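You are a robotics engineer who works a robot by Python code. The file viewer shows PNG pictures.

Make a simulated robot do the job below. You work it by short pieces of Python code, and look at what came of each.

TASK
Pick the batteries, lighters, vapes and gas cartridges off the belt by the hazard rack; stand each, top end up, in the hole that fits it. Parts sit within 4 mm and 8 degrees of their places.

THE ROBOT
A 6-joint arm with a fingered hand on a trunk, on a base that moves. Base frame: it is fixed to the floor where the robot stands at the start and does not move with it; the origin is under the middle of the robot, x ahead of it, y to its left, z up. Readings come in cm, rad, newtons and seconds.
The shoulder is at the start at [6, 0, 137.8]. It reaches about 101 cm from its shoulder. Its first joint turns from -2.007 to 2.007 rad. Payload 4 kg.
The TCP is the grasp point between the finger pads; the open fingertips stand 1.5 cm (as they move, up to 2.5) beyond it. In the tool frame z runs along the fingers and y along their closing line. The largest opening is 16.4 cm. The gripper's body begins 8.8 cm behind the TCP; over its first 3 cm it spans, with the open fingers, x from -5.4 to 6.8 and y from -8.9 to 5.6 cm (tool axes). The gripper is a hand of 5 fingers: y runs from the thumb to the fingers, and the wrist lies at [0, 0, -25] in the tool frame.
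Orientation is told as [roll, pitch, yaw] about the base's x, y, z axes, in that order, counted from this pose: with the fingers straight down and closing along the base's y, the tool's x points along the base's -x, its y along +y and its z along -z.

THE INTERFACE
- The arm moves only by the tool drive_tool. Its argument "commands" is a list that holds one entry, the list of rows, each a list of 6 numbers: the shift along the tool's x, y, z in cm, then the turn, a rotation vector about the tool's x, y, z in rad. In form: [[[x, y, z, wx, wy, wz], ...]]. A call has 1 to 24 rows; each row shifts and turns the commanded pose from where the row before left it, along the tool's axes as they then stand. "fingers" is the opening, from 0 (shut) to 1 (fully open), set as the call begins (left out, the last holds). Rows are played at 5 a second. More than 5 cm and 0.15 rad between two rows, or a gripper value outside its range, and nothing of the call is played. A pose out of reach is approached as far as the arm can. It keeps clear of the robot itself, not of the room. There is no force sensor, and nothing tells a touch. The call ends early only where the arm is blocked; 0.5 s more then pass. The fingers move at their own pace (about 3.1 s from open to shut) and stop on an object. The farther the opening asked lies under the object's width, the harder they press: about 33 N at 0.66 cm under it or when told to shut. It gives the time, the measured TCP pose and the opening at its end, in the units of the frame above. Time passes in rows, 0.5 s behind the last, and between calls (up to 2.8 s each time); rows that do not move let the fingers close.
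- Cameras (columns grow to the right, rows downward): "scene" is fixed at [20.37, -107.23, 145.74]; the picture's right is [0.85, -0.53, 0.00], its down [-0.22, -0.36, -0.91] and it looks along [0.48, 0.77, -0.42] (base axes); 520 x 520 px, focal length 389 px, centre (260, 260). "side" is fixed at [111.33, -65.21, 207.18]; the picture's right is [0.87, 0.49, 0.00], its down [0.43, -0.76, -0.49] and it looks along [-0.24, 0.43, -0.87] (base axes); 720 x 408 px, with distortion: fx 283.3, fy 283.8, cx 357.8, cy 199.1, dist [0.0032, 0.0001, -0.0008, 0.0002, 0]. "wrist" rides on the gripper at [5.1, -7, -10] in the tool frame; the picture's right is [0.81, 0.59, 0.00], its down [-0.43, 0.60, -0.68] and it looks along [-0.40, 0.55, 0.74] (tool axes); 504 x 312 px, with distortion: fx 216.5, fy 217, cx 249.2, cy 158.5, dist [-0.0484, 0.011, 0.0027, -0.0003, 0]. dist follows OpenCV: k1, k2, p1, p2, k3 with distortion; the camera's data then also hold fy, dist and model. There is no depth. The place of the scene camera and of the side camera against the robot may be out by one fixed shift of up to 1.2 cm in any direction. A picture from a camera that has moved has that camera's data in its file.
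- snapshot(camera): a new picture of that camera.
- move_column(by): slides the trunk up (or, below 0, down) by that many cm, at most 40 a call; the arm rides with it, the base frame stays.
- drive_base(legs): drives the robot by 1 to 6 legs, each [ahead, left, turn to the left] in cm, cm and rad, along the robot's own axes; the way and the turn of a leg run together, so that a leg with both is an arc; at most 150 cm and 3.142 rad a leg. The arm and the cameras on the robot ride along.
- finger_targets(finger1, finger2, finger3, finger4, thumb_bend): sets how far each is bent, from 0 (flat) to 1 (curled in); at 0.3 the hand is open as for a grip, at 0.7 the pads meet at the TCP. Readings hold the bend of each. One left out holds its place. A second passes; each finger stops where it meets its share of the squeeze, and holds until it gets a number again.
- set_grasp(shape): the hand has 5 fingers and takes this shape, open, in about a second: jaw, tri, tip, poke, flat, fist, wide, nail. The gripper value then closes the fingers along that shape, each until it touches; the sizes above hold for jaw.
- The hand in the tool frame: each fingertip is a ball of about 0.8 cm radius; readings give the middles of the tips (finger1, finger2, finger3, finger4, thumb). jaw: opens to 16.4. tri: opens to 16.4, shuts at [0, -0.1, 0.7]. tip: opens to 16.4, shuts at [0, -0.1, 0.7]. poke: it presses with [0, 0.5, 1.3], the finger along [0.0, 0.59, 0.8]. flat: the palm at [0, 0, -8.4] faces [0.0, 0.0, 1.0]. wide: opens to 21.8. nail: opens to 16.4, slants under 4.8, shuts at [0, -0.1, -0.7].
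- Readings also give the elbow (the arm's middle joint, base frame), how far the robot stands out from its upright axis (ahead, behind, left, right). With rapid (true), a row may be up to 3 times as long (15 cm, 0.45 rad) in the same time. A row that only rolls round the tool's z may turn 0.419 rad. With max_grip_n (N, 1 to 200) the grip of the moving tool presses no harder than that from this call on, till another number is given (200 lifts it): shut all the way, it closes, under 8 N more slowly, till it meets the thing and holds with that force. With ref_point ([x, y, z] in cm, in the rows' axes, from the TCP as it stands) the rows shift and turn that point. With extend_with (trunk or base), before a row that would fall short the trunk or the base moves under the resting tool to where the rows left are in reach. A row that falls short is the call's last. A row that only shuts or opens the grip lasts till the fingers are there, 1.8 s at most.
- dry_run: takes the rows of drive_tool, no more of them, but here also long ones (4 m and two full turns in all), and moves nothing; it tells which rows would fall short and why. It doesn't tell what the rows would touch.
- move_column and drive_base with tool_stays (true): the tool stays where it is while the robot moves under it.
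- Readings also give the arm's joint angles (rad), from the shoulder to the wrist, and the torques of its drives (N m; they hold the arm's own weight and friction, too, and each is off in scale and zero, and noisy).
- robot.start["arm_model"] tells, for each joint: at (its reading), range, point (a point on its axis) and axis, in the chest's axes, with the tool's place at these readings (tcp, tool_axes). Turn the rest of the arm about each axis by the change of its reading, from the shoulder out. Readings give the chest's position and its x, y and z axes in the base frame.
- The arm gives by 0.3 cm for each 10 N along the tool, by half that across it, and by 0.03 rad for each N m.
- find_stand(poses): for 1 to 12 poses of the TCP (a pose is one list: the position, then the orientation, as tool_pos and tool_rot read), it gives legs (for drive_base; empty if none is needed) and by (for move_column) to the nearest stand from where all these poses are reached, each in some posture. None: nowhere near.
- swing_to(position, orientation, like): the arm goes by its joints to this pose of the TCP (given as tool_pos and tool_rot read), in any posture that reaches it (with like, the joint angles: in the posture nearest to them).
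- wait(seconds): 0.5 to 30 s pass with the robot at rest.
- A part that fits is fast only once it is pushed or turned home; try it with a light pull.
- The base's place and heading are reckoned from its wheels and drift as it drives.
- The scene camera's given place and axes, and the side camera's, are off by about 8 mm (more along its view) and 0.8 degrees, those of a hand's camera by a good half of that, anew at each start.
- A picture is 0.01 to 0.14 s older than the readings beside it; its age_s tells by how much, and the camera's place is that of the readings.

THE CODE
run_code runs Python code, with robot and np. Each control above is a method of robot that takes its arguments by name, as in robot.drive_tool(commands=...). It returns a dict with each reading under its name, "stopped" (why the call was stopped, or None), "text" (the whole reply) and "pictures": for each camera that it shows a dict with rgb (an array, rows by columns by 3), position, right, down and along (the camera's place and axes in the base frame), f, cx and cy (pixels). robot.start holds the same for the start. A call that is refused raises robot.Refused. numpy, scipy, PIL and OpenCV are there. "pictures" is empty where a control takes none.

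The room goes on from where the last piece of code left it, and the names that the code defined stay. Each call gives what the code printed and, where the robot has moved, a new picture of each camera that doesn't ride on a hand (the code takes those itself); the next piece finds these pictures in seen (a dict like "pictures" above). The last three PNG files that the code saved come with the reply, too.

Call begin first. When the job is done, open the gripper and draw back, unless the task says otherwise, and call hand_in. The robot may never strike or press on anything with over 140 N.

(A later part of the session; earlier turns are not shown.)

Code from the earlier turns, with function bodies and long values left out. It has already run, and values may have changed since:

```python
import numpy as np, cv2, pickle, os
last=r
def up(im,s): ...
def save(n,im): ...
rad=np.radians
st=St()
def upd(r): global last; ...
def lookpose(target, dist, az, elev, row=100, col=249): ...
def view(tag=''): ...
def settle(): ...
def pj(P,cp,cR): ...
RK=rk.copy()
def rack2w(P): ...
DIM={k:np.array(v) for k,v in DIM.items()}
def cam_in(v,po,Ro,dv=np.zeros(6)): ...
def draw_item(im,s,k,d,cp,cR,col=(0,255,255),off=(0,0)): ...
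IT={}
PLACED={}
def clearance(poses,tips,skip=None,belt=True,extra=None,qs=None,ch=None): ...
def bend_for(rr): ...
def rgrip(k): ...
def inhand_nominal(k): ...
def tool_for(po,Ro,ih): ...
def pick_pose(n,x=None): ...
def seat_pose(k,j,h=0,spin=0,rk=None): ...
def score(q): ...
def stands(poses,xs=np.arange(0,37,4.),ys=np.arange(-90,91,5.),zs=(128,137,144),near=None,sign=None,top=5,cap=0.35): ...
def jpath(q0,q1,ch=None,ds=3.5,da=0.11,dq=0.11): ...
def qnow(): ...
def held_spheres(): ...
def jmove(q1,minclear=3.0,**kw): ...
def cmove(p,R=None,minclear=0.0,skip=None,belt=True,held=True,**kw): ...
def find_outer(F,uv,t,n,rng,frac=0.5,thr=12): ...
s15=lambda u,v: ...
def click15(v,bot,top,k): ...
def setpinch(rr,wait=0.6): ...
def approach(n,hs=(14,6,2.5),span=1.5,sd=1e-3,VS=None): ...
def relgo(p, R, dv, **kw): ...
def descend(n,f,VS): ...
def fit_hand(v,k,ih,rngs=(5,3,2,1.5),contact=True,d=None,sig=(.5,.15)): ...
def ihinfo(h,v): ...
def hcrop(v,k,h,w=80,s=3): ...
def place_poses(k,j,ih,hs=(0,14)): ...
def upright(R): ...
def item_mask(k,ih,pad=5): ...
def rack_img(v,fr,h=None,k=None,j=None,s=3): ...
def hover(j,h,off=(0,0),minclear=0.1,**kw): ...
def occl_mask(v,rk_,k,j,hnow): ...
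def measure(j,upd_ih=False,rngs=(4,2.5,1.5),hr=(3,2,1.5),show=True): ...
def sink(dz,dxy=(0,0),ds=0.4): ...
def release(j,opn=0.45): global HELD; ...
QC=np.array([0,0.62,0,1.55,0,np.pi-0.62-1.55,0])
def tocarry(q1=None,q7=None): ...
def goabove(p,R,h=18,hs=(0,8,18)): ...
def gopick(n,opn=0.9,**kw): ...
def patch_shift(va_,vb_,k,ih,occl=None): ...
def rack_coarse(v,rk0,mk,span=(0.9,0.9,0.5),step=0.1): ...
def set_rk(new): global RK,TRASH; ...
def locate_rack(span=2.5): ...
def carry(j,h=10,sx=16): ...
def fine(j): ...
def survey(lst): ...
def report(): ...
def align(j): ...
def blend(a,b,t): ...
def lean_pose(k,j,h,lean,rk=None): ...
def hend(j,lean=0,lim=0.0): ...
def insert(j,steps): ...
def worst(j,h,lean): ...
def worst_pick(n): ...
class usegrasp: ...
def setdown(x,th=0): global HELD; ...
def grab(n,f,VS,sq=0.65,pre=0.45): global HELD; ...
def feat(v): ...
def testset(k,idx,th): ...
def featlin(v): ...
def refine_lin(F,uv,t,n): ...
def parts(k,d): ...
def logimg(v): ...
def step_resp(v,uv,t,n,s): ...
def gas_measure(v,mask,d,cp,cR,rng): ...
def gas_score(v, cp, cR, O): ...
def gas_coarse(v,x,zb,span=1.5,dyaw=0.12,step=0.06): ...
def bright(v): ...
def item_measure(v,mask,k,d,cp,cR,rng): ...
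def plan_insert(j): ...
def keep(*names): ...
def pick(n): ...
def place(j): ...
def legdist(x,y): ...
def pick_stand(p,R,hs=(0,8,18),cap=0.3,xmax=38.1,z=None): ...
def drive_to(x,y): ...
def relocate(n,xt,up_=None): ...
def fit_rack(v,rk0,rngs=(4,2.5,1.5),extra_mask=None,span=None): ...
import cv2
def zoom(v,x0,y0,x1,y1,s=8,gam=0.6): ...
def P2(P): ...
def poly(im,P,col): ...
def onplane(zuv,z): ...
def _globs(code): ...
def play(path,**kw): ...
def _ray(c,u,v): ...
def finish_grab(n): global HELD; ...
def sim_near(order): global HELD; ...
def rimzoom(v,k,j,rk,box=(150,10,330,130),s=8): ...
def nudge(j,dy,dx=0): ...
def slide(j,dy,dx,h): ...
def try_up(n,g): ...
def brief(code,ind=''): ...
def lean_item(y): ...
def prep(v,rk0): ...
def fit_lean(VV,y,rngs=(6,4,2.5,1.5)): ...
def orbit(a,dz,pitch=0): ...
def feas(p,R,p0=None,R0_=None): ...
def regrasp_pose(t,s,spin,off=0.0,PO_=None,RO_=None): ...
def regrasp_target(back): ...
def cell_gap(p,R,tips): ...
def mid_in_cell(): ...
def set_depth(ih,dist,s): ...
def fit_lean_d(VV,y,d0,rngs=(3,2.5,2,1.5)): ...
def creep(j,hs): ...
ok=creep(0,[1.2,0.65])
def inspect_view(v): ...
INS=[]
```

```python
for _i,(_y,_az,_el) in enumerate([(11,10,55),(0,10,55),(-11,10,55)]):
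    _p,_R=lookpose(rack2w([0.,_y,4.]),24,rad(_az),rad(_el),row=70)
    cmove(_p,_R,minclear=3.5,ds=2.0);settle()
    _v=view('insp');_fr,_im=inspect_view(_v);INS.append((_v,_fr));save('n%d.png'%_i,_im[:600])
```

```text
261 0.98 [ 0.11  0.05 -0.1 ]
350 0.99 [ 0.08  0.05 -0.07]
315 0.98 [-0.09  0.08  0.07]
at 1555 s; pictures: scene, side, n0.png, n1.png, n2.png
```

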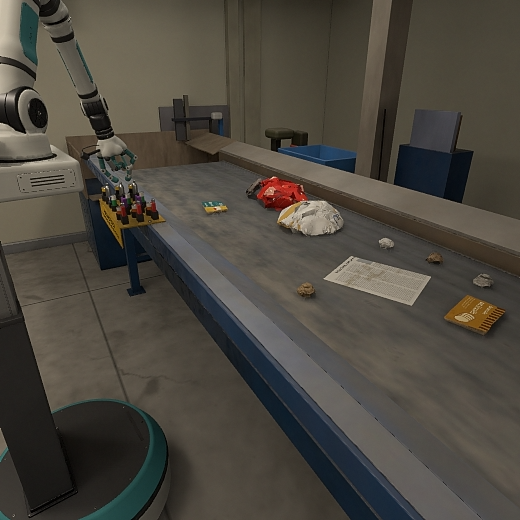

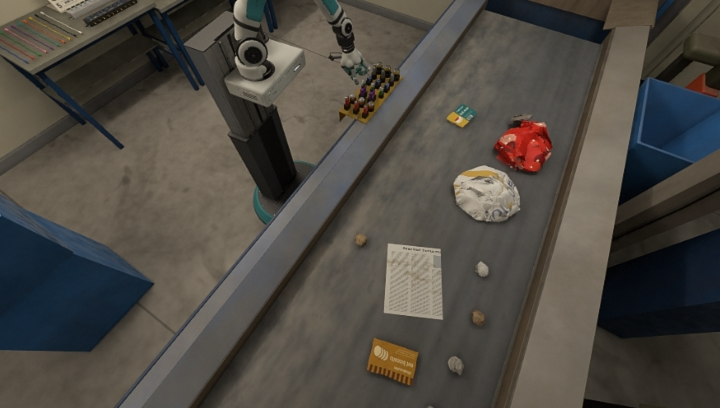

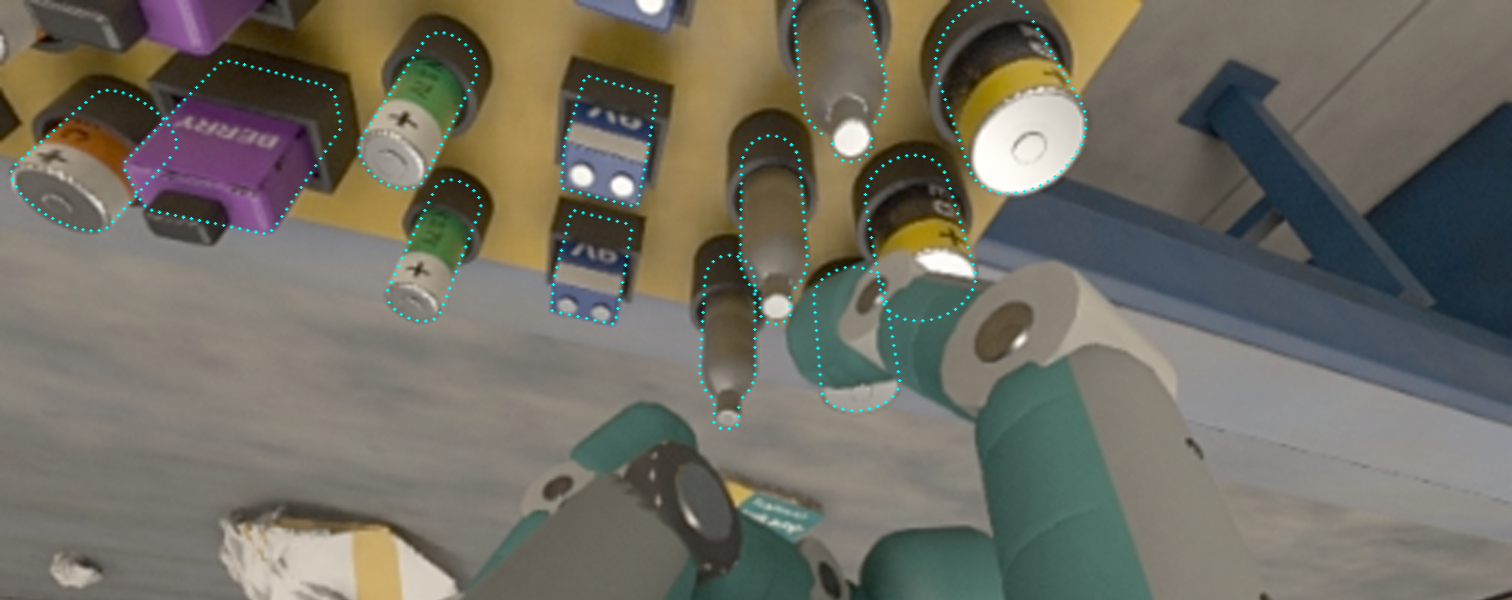

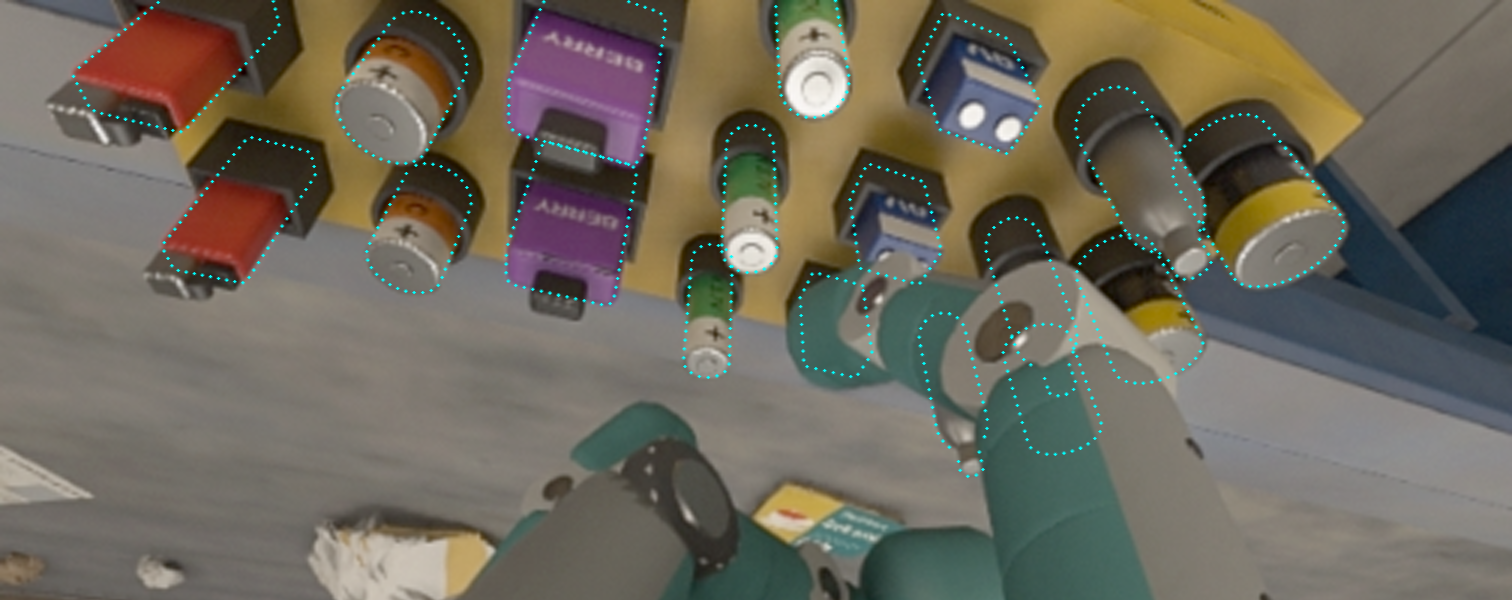

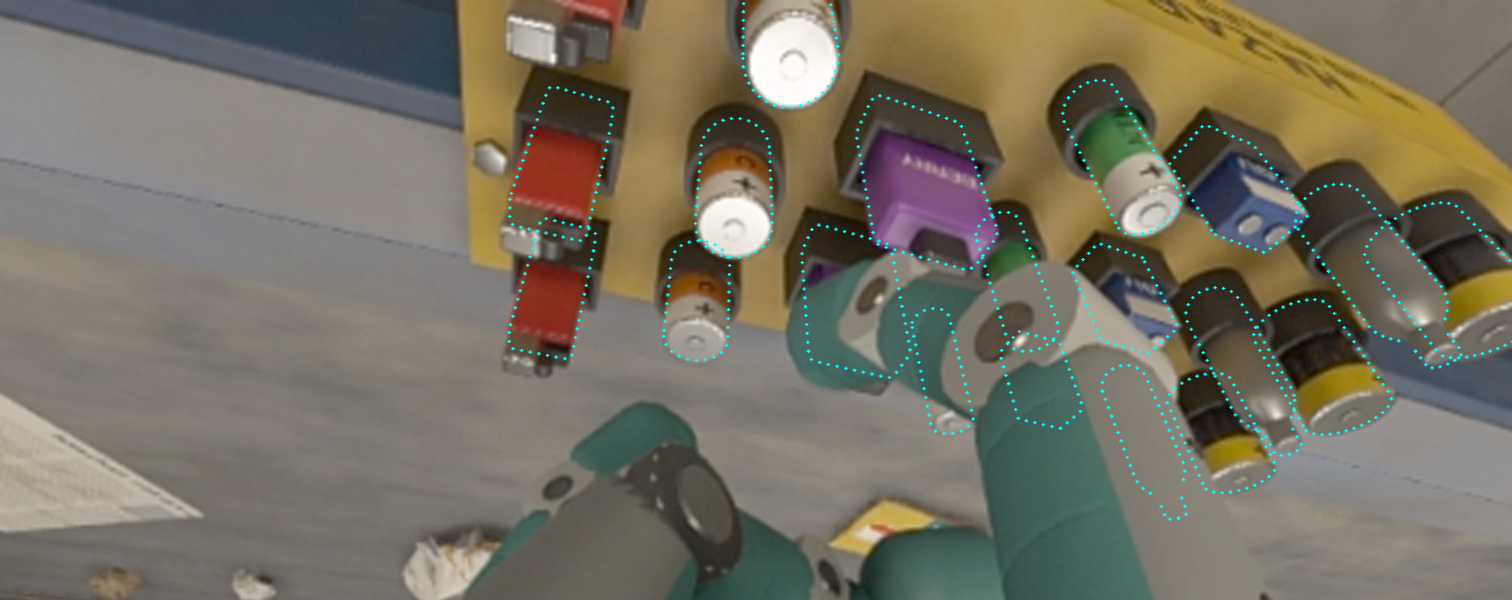

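```python
cmove(st.p+[0,0,8],minclear=3.0,ds=2.0)
tocarry(0.0);print(st.p,st.q)
drive_to(2,0)
upd(robot.set_grasp(shape='jaw'))
upd(robot.drive_tool(commands=[[[0,0,0,0,0,0]]*4],fingers=1.0));settle()
print(last['text'])
_S=robot.start['pictures']
_now={c:robot.snapshot(camera=c)['pictures'][c]['rgb'] for c in ('side','scene','wrist')}
save('d1.png',np.vstack([up(_S['side']['rgb'],2),up(_now['side'],2)]))
save('d2.png',np.hstack([cv2.resize(x,None,fx=1.45,fy=1.45,interpolation=cv2.INTER_CUBIC) for x in (_S['scene']['rgb'],_now['scene'])]))
save('w.png',up(_now['wrist'],2))
```

```text
Traceback (most recent call last):
  File "code165", line 2, in <module>
    tocarry(0.0);print(st.p,st.q)
    ~~~~~~~^^^^^
TypeError: '>=' not supported between instances of 'NoneType' and 'float'
at 1558 s; pictures: scene, side
```

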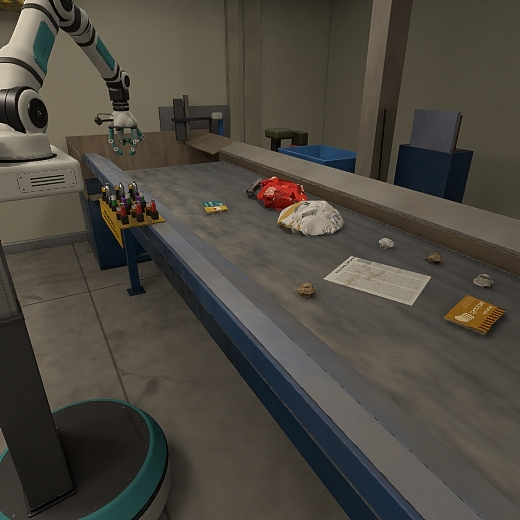

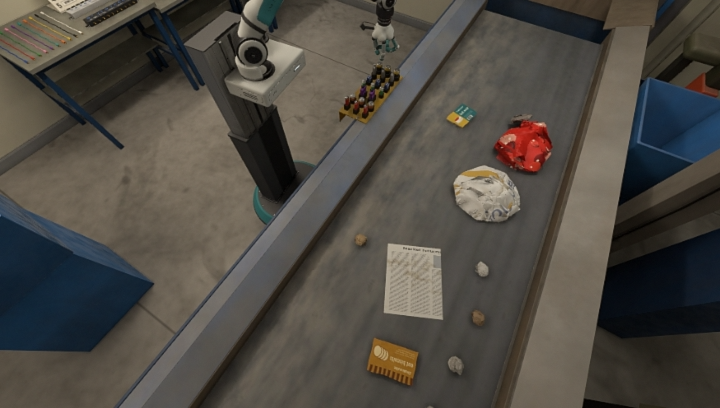

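```python
print(st.p,st.q)
_q=QC.copy();_q[0]=0.0;_q[6]=st.q[6]
jmove(_q);print(st.p,st.q)
drive_to(2,0)
upd(robot.set_grasp(shape='jaw'))
upd(robot.drive_tool(commands=[[[0,0,0,0,0,0]]*4],fingers=1.0));settle()
print(last['text'])
_S=robot.start['pictures']
_now={c:robot.snapshot(camera=c)['pictures'][c]['rgb'] for c in ('side','scene','wrist')}
save('d1.png',np.vstack([up(_S['side']['rgb'],2),up(_now['side'],2)]))
save('d2.png',np.hstack([cv2.resize(x,None,fx=1.45,fy=1.45,interpolation=cv2.INTER_CUBIC) for x in (_S['scene']['rgb'],_now['scene'])]))
save('w.png',up(_now['wrist'],2))
```

```text
[ 62.85  52.83 119.75] [-0.838  0.607  0.     1.566  0.003  0.965  0.016]
[ 81.82   9.13 120.12] [-0.01   0.607  0.     1.559 -0.002  0.974  0.028]
t: 1566.1
tool_pos: [67.3, 0.82, 119.97]
tool_rot: [-0.002, -0.002, -1.583]
gripper_width: 16.36
shape: jaw
bend: [0.3, 0.3, 0.3, 0.3, 0.3]
fingertips: [[8.45, -2.78, 0.67], [5.17, 7.3, 0.66], [-5.21, 7.22, 0.65], [-8.51, -2.72, 0.69], [-0.05, -9.01, 0.68]]
joint angles: [-0.01, 0.611, 0.0, 1.557, -0.002, 0.974, 0.03]
joint torques: [-0.04, -20.3, 0.18, -9.15, 0.17, 0.36, 0.15]
elbow: [31.47, -0.14, 164.46]
trunk travel left (down, up): [-90.6, 8.4]
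robot x, y, heading: [2.31, -0.31, 0.007]
stands out: [73.8, 33.5, 32.1, 31.4]
chest position: [2.21, -0.05, 137.83]
chest axes: [[1.0, 0.0052, -0.0019], [-0.0052, 1.0, -0.0009], [0.0019, 0.0009, 1.0]]
at 1566 s; pictures: scene, side, d1.png, d2.png, w.png
```

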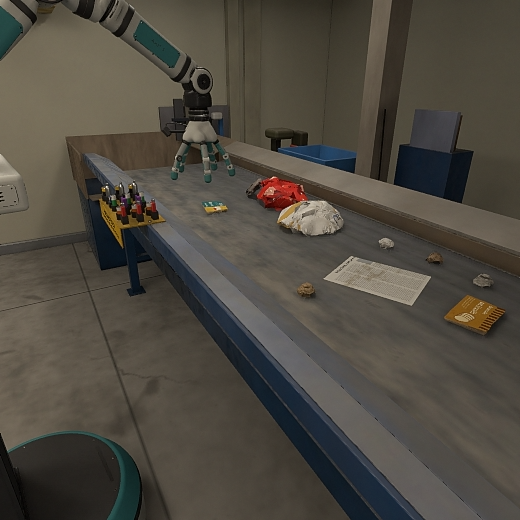

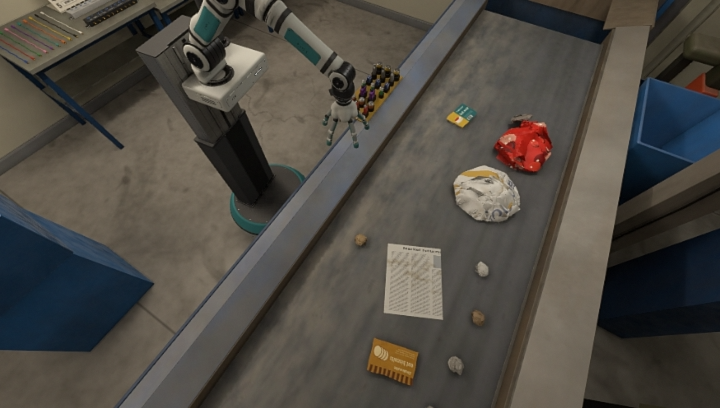

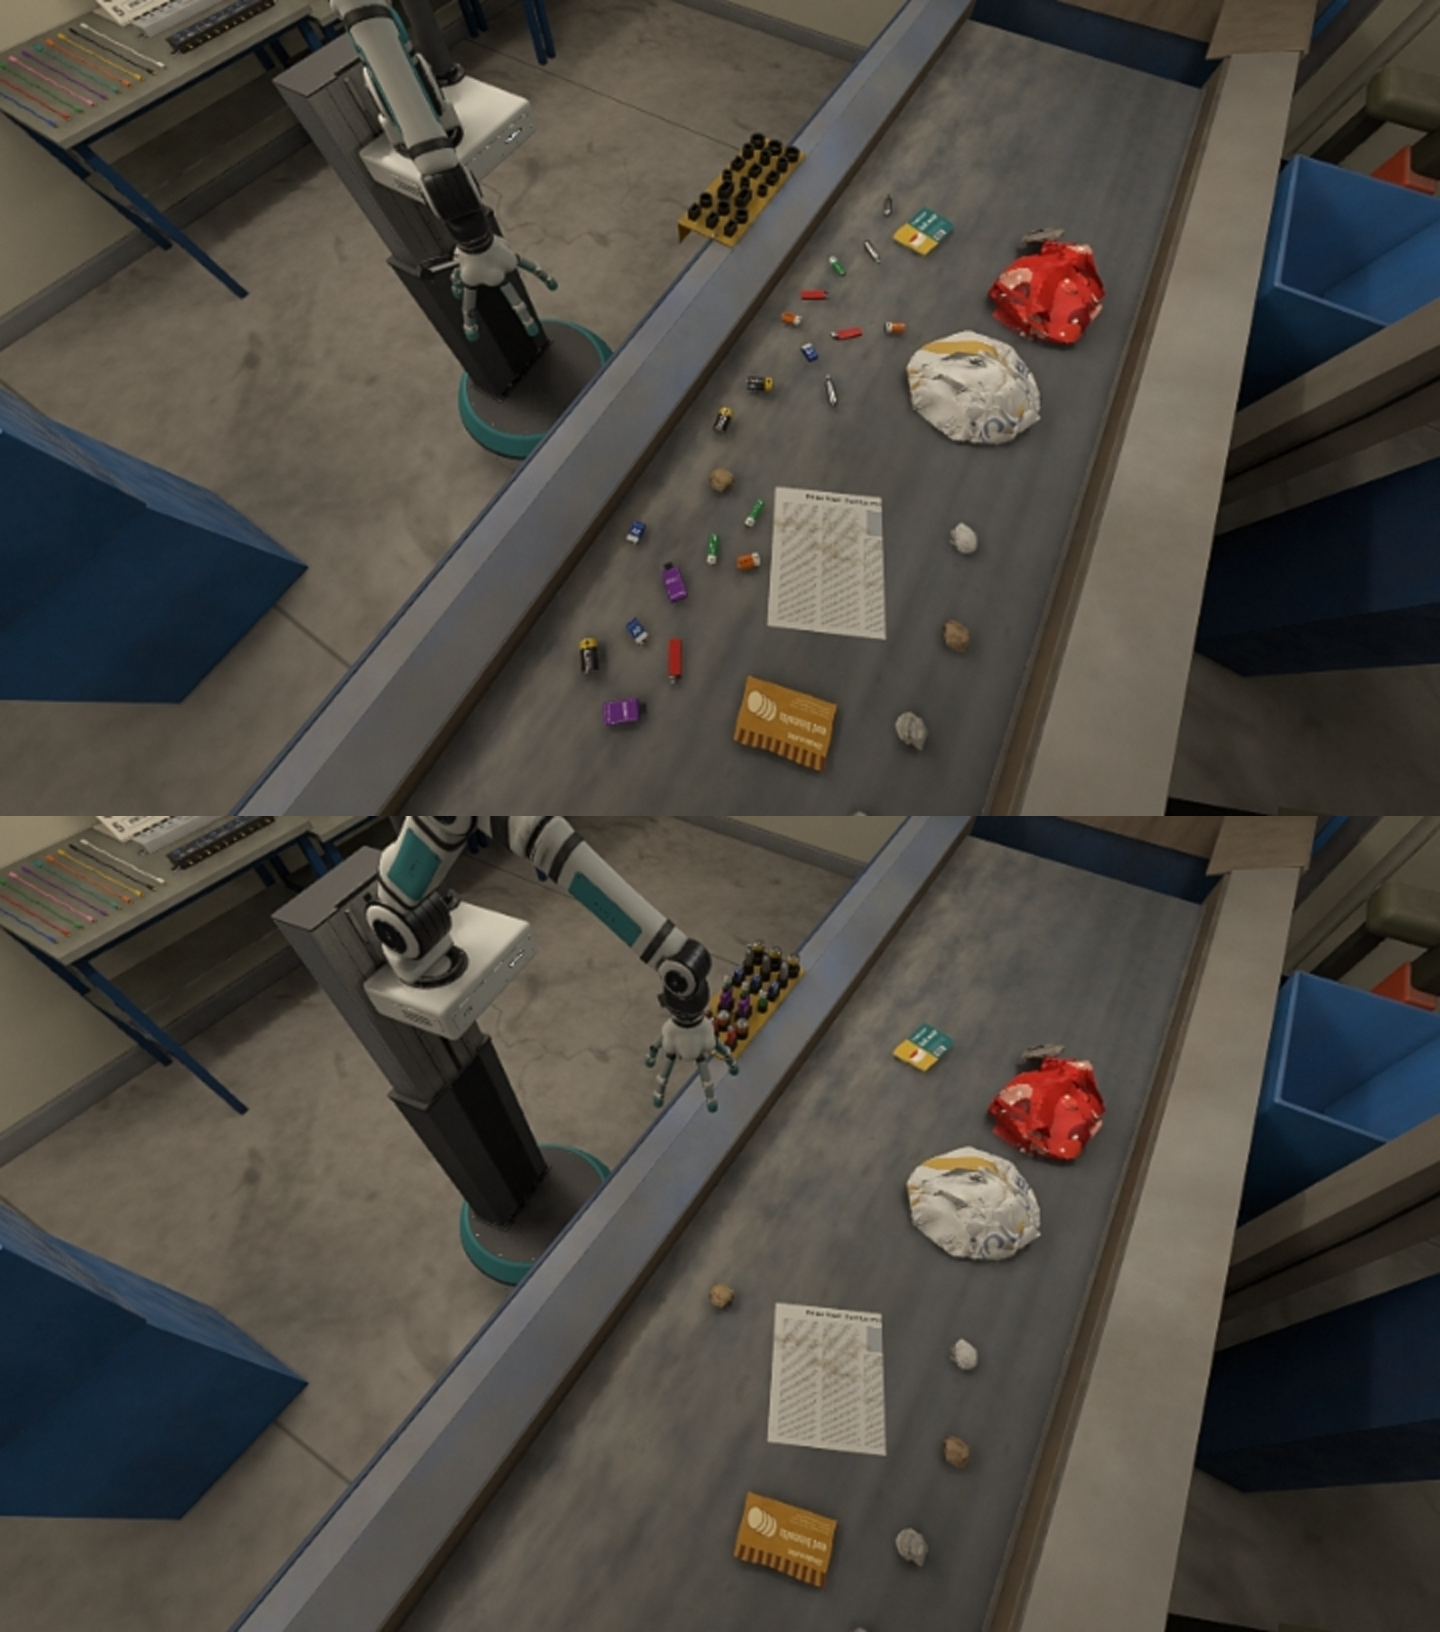

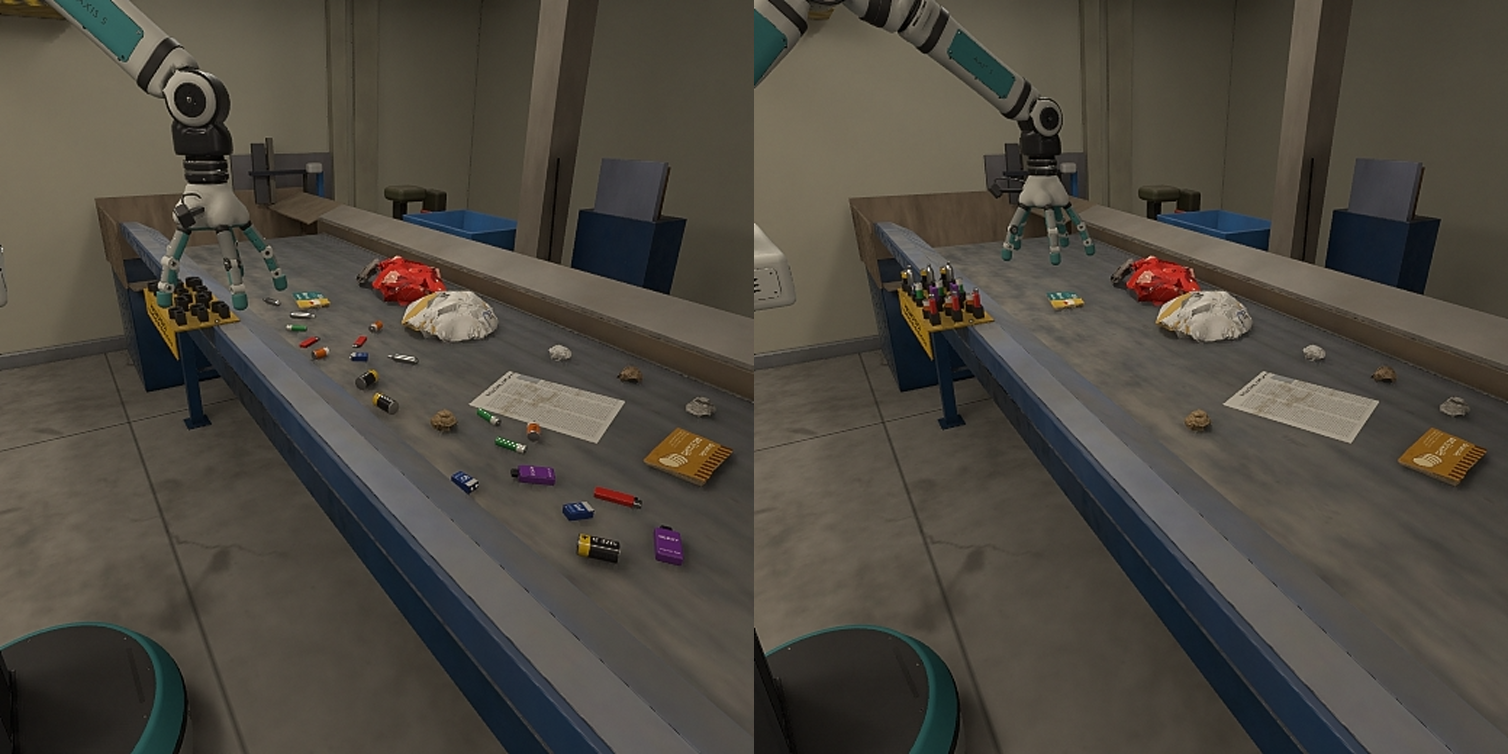

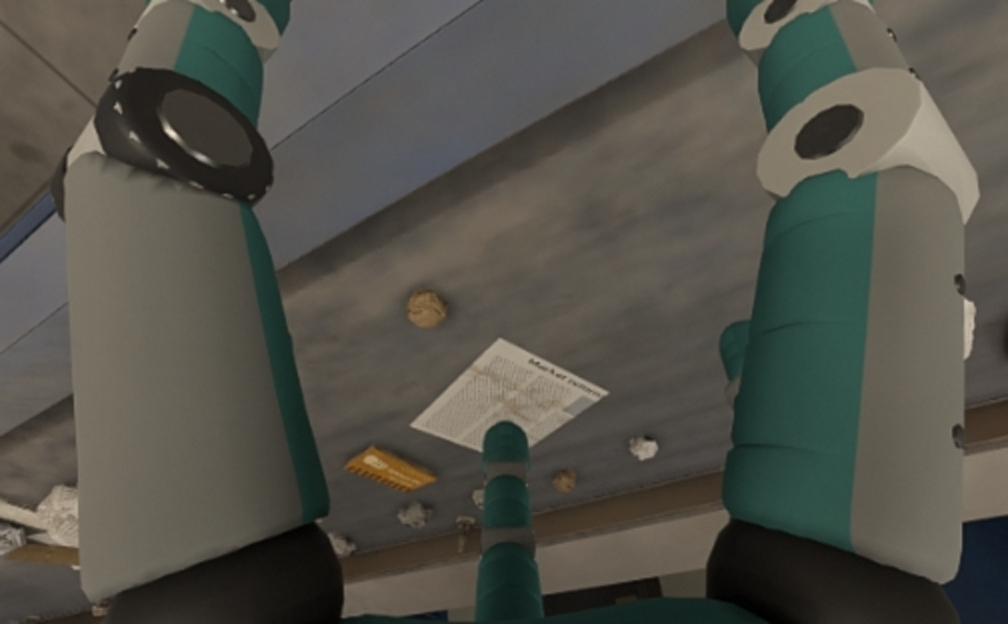

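Request:
hand_in()

```text
Handed in.
```

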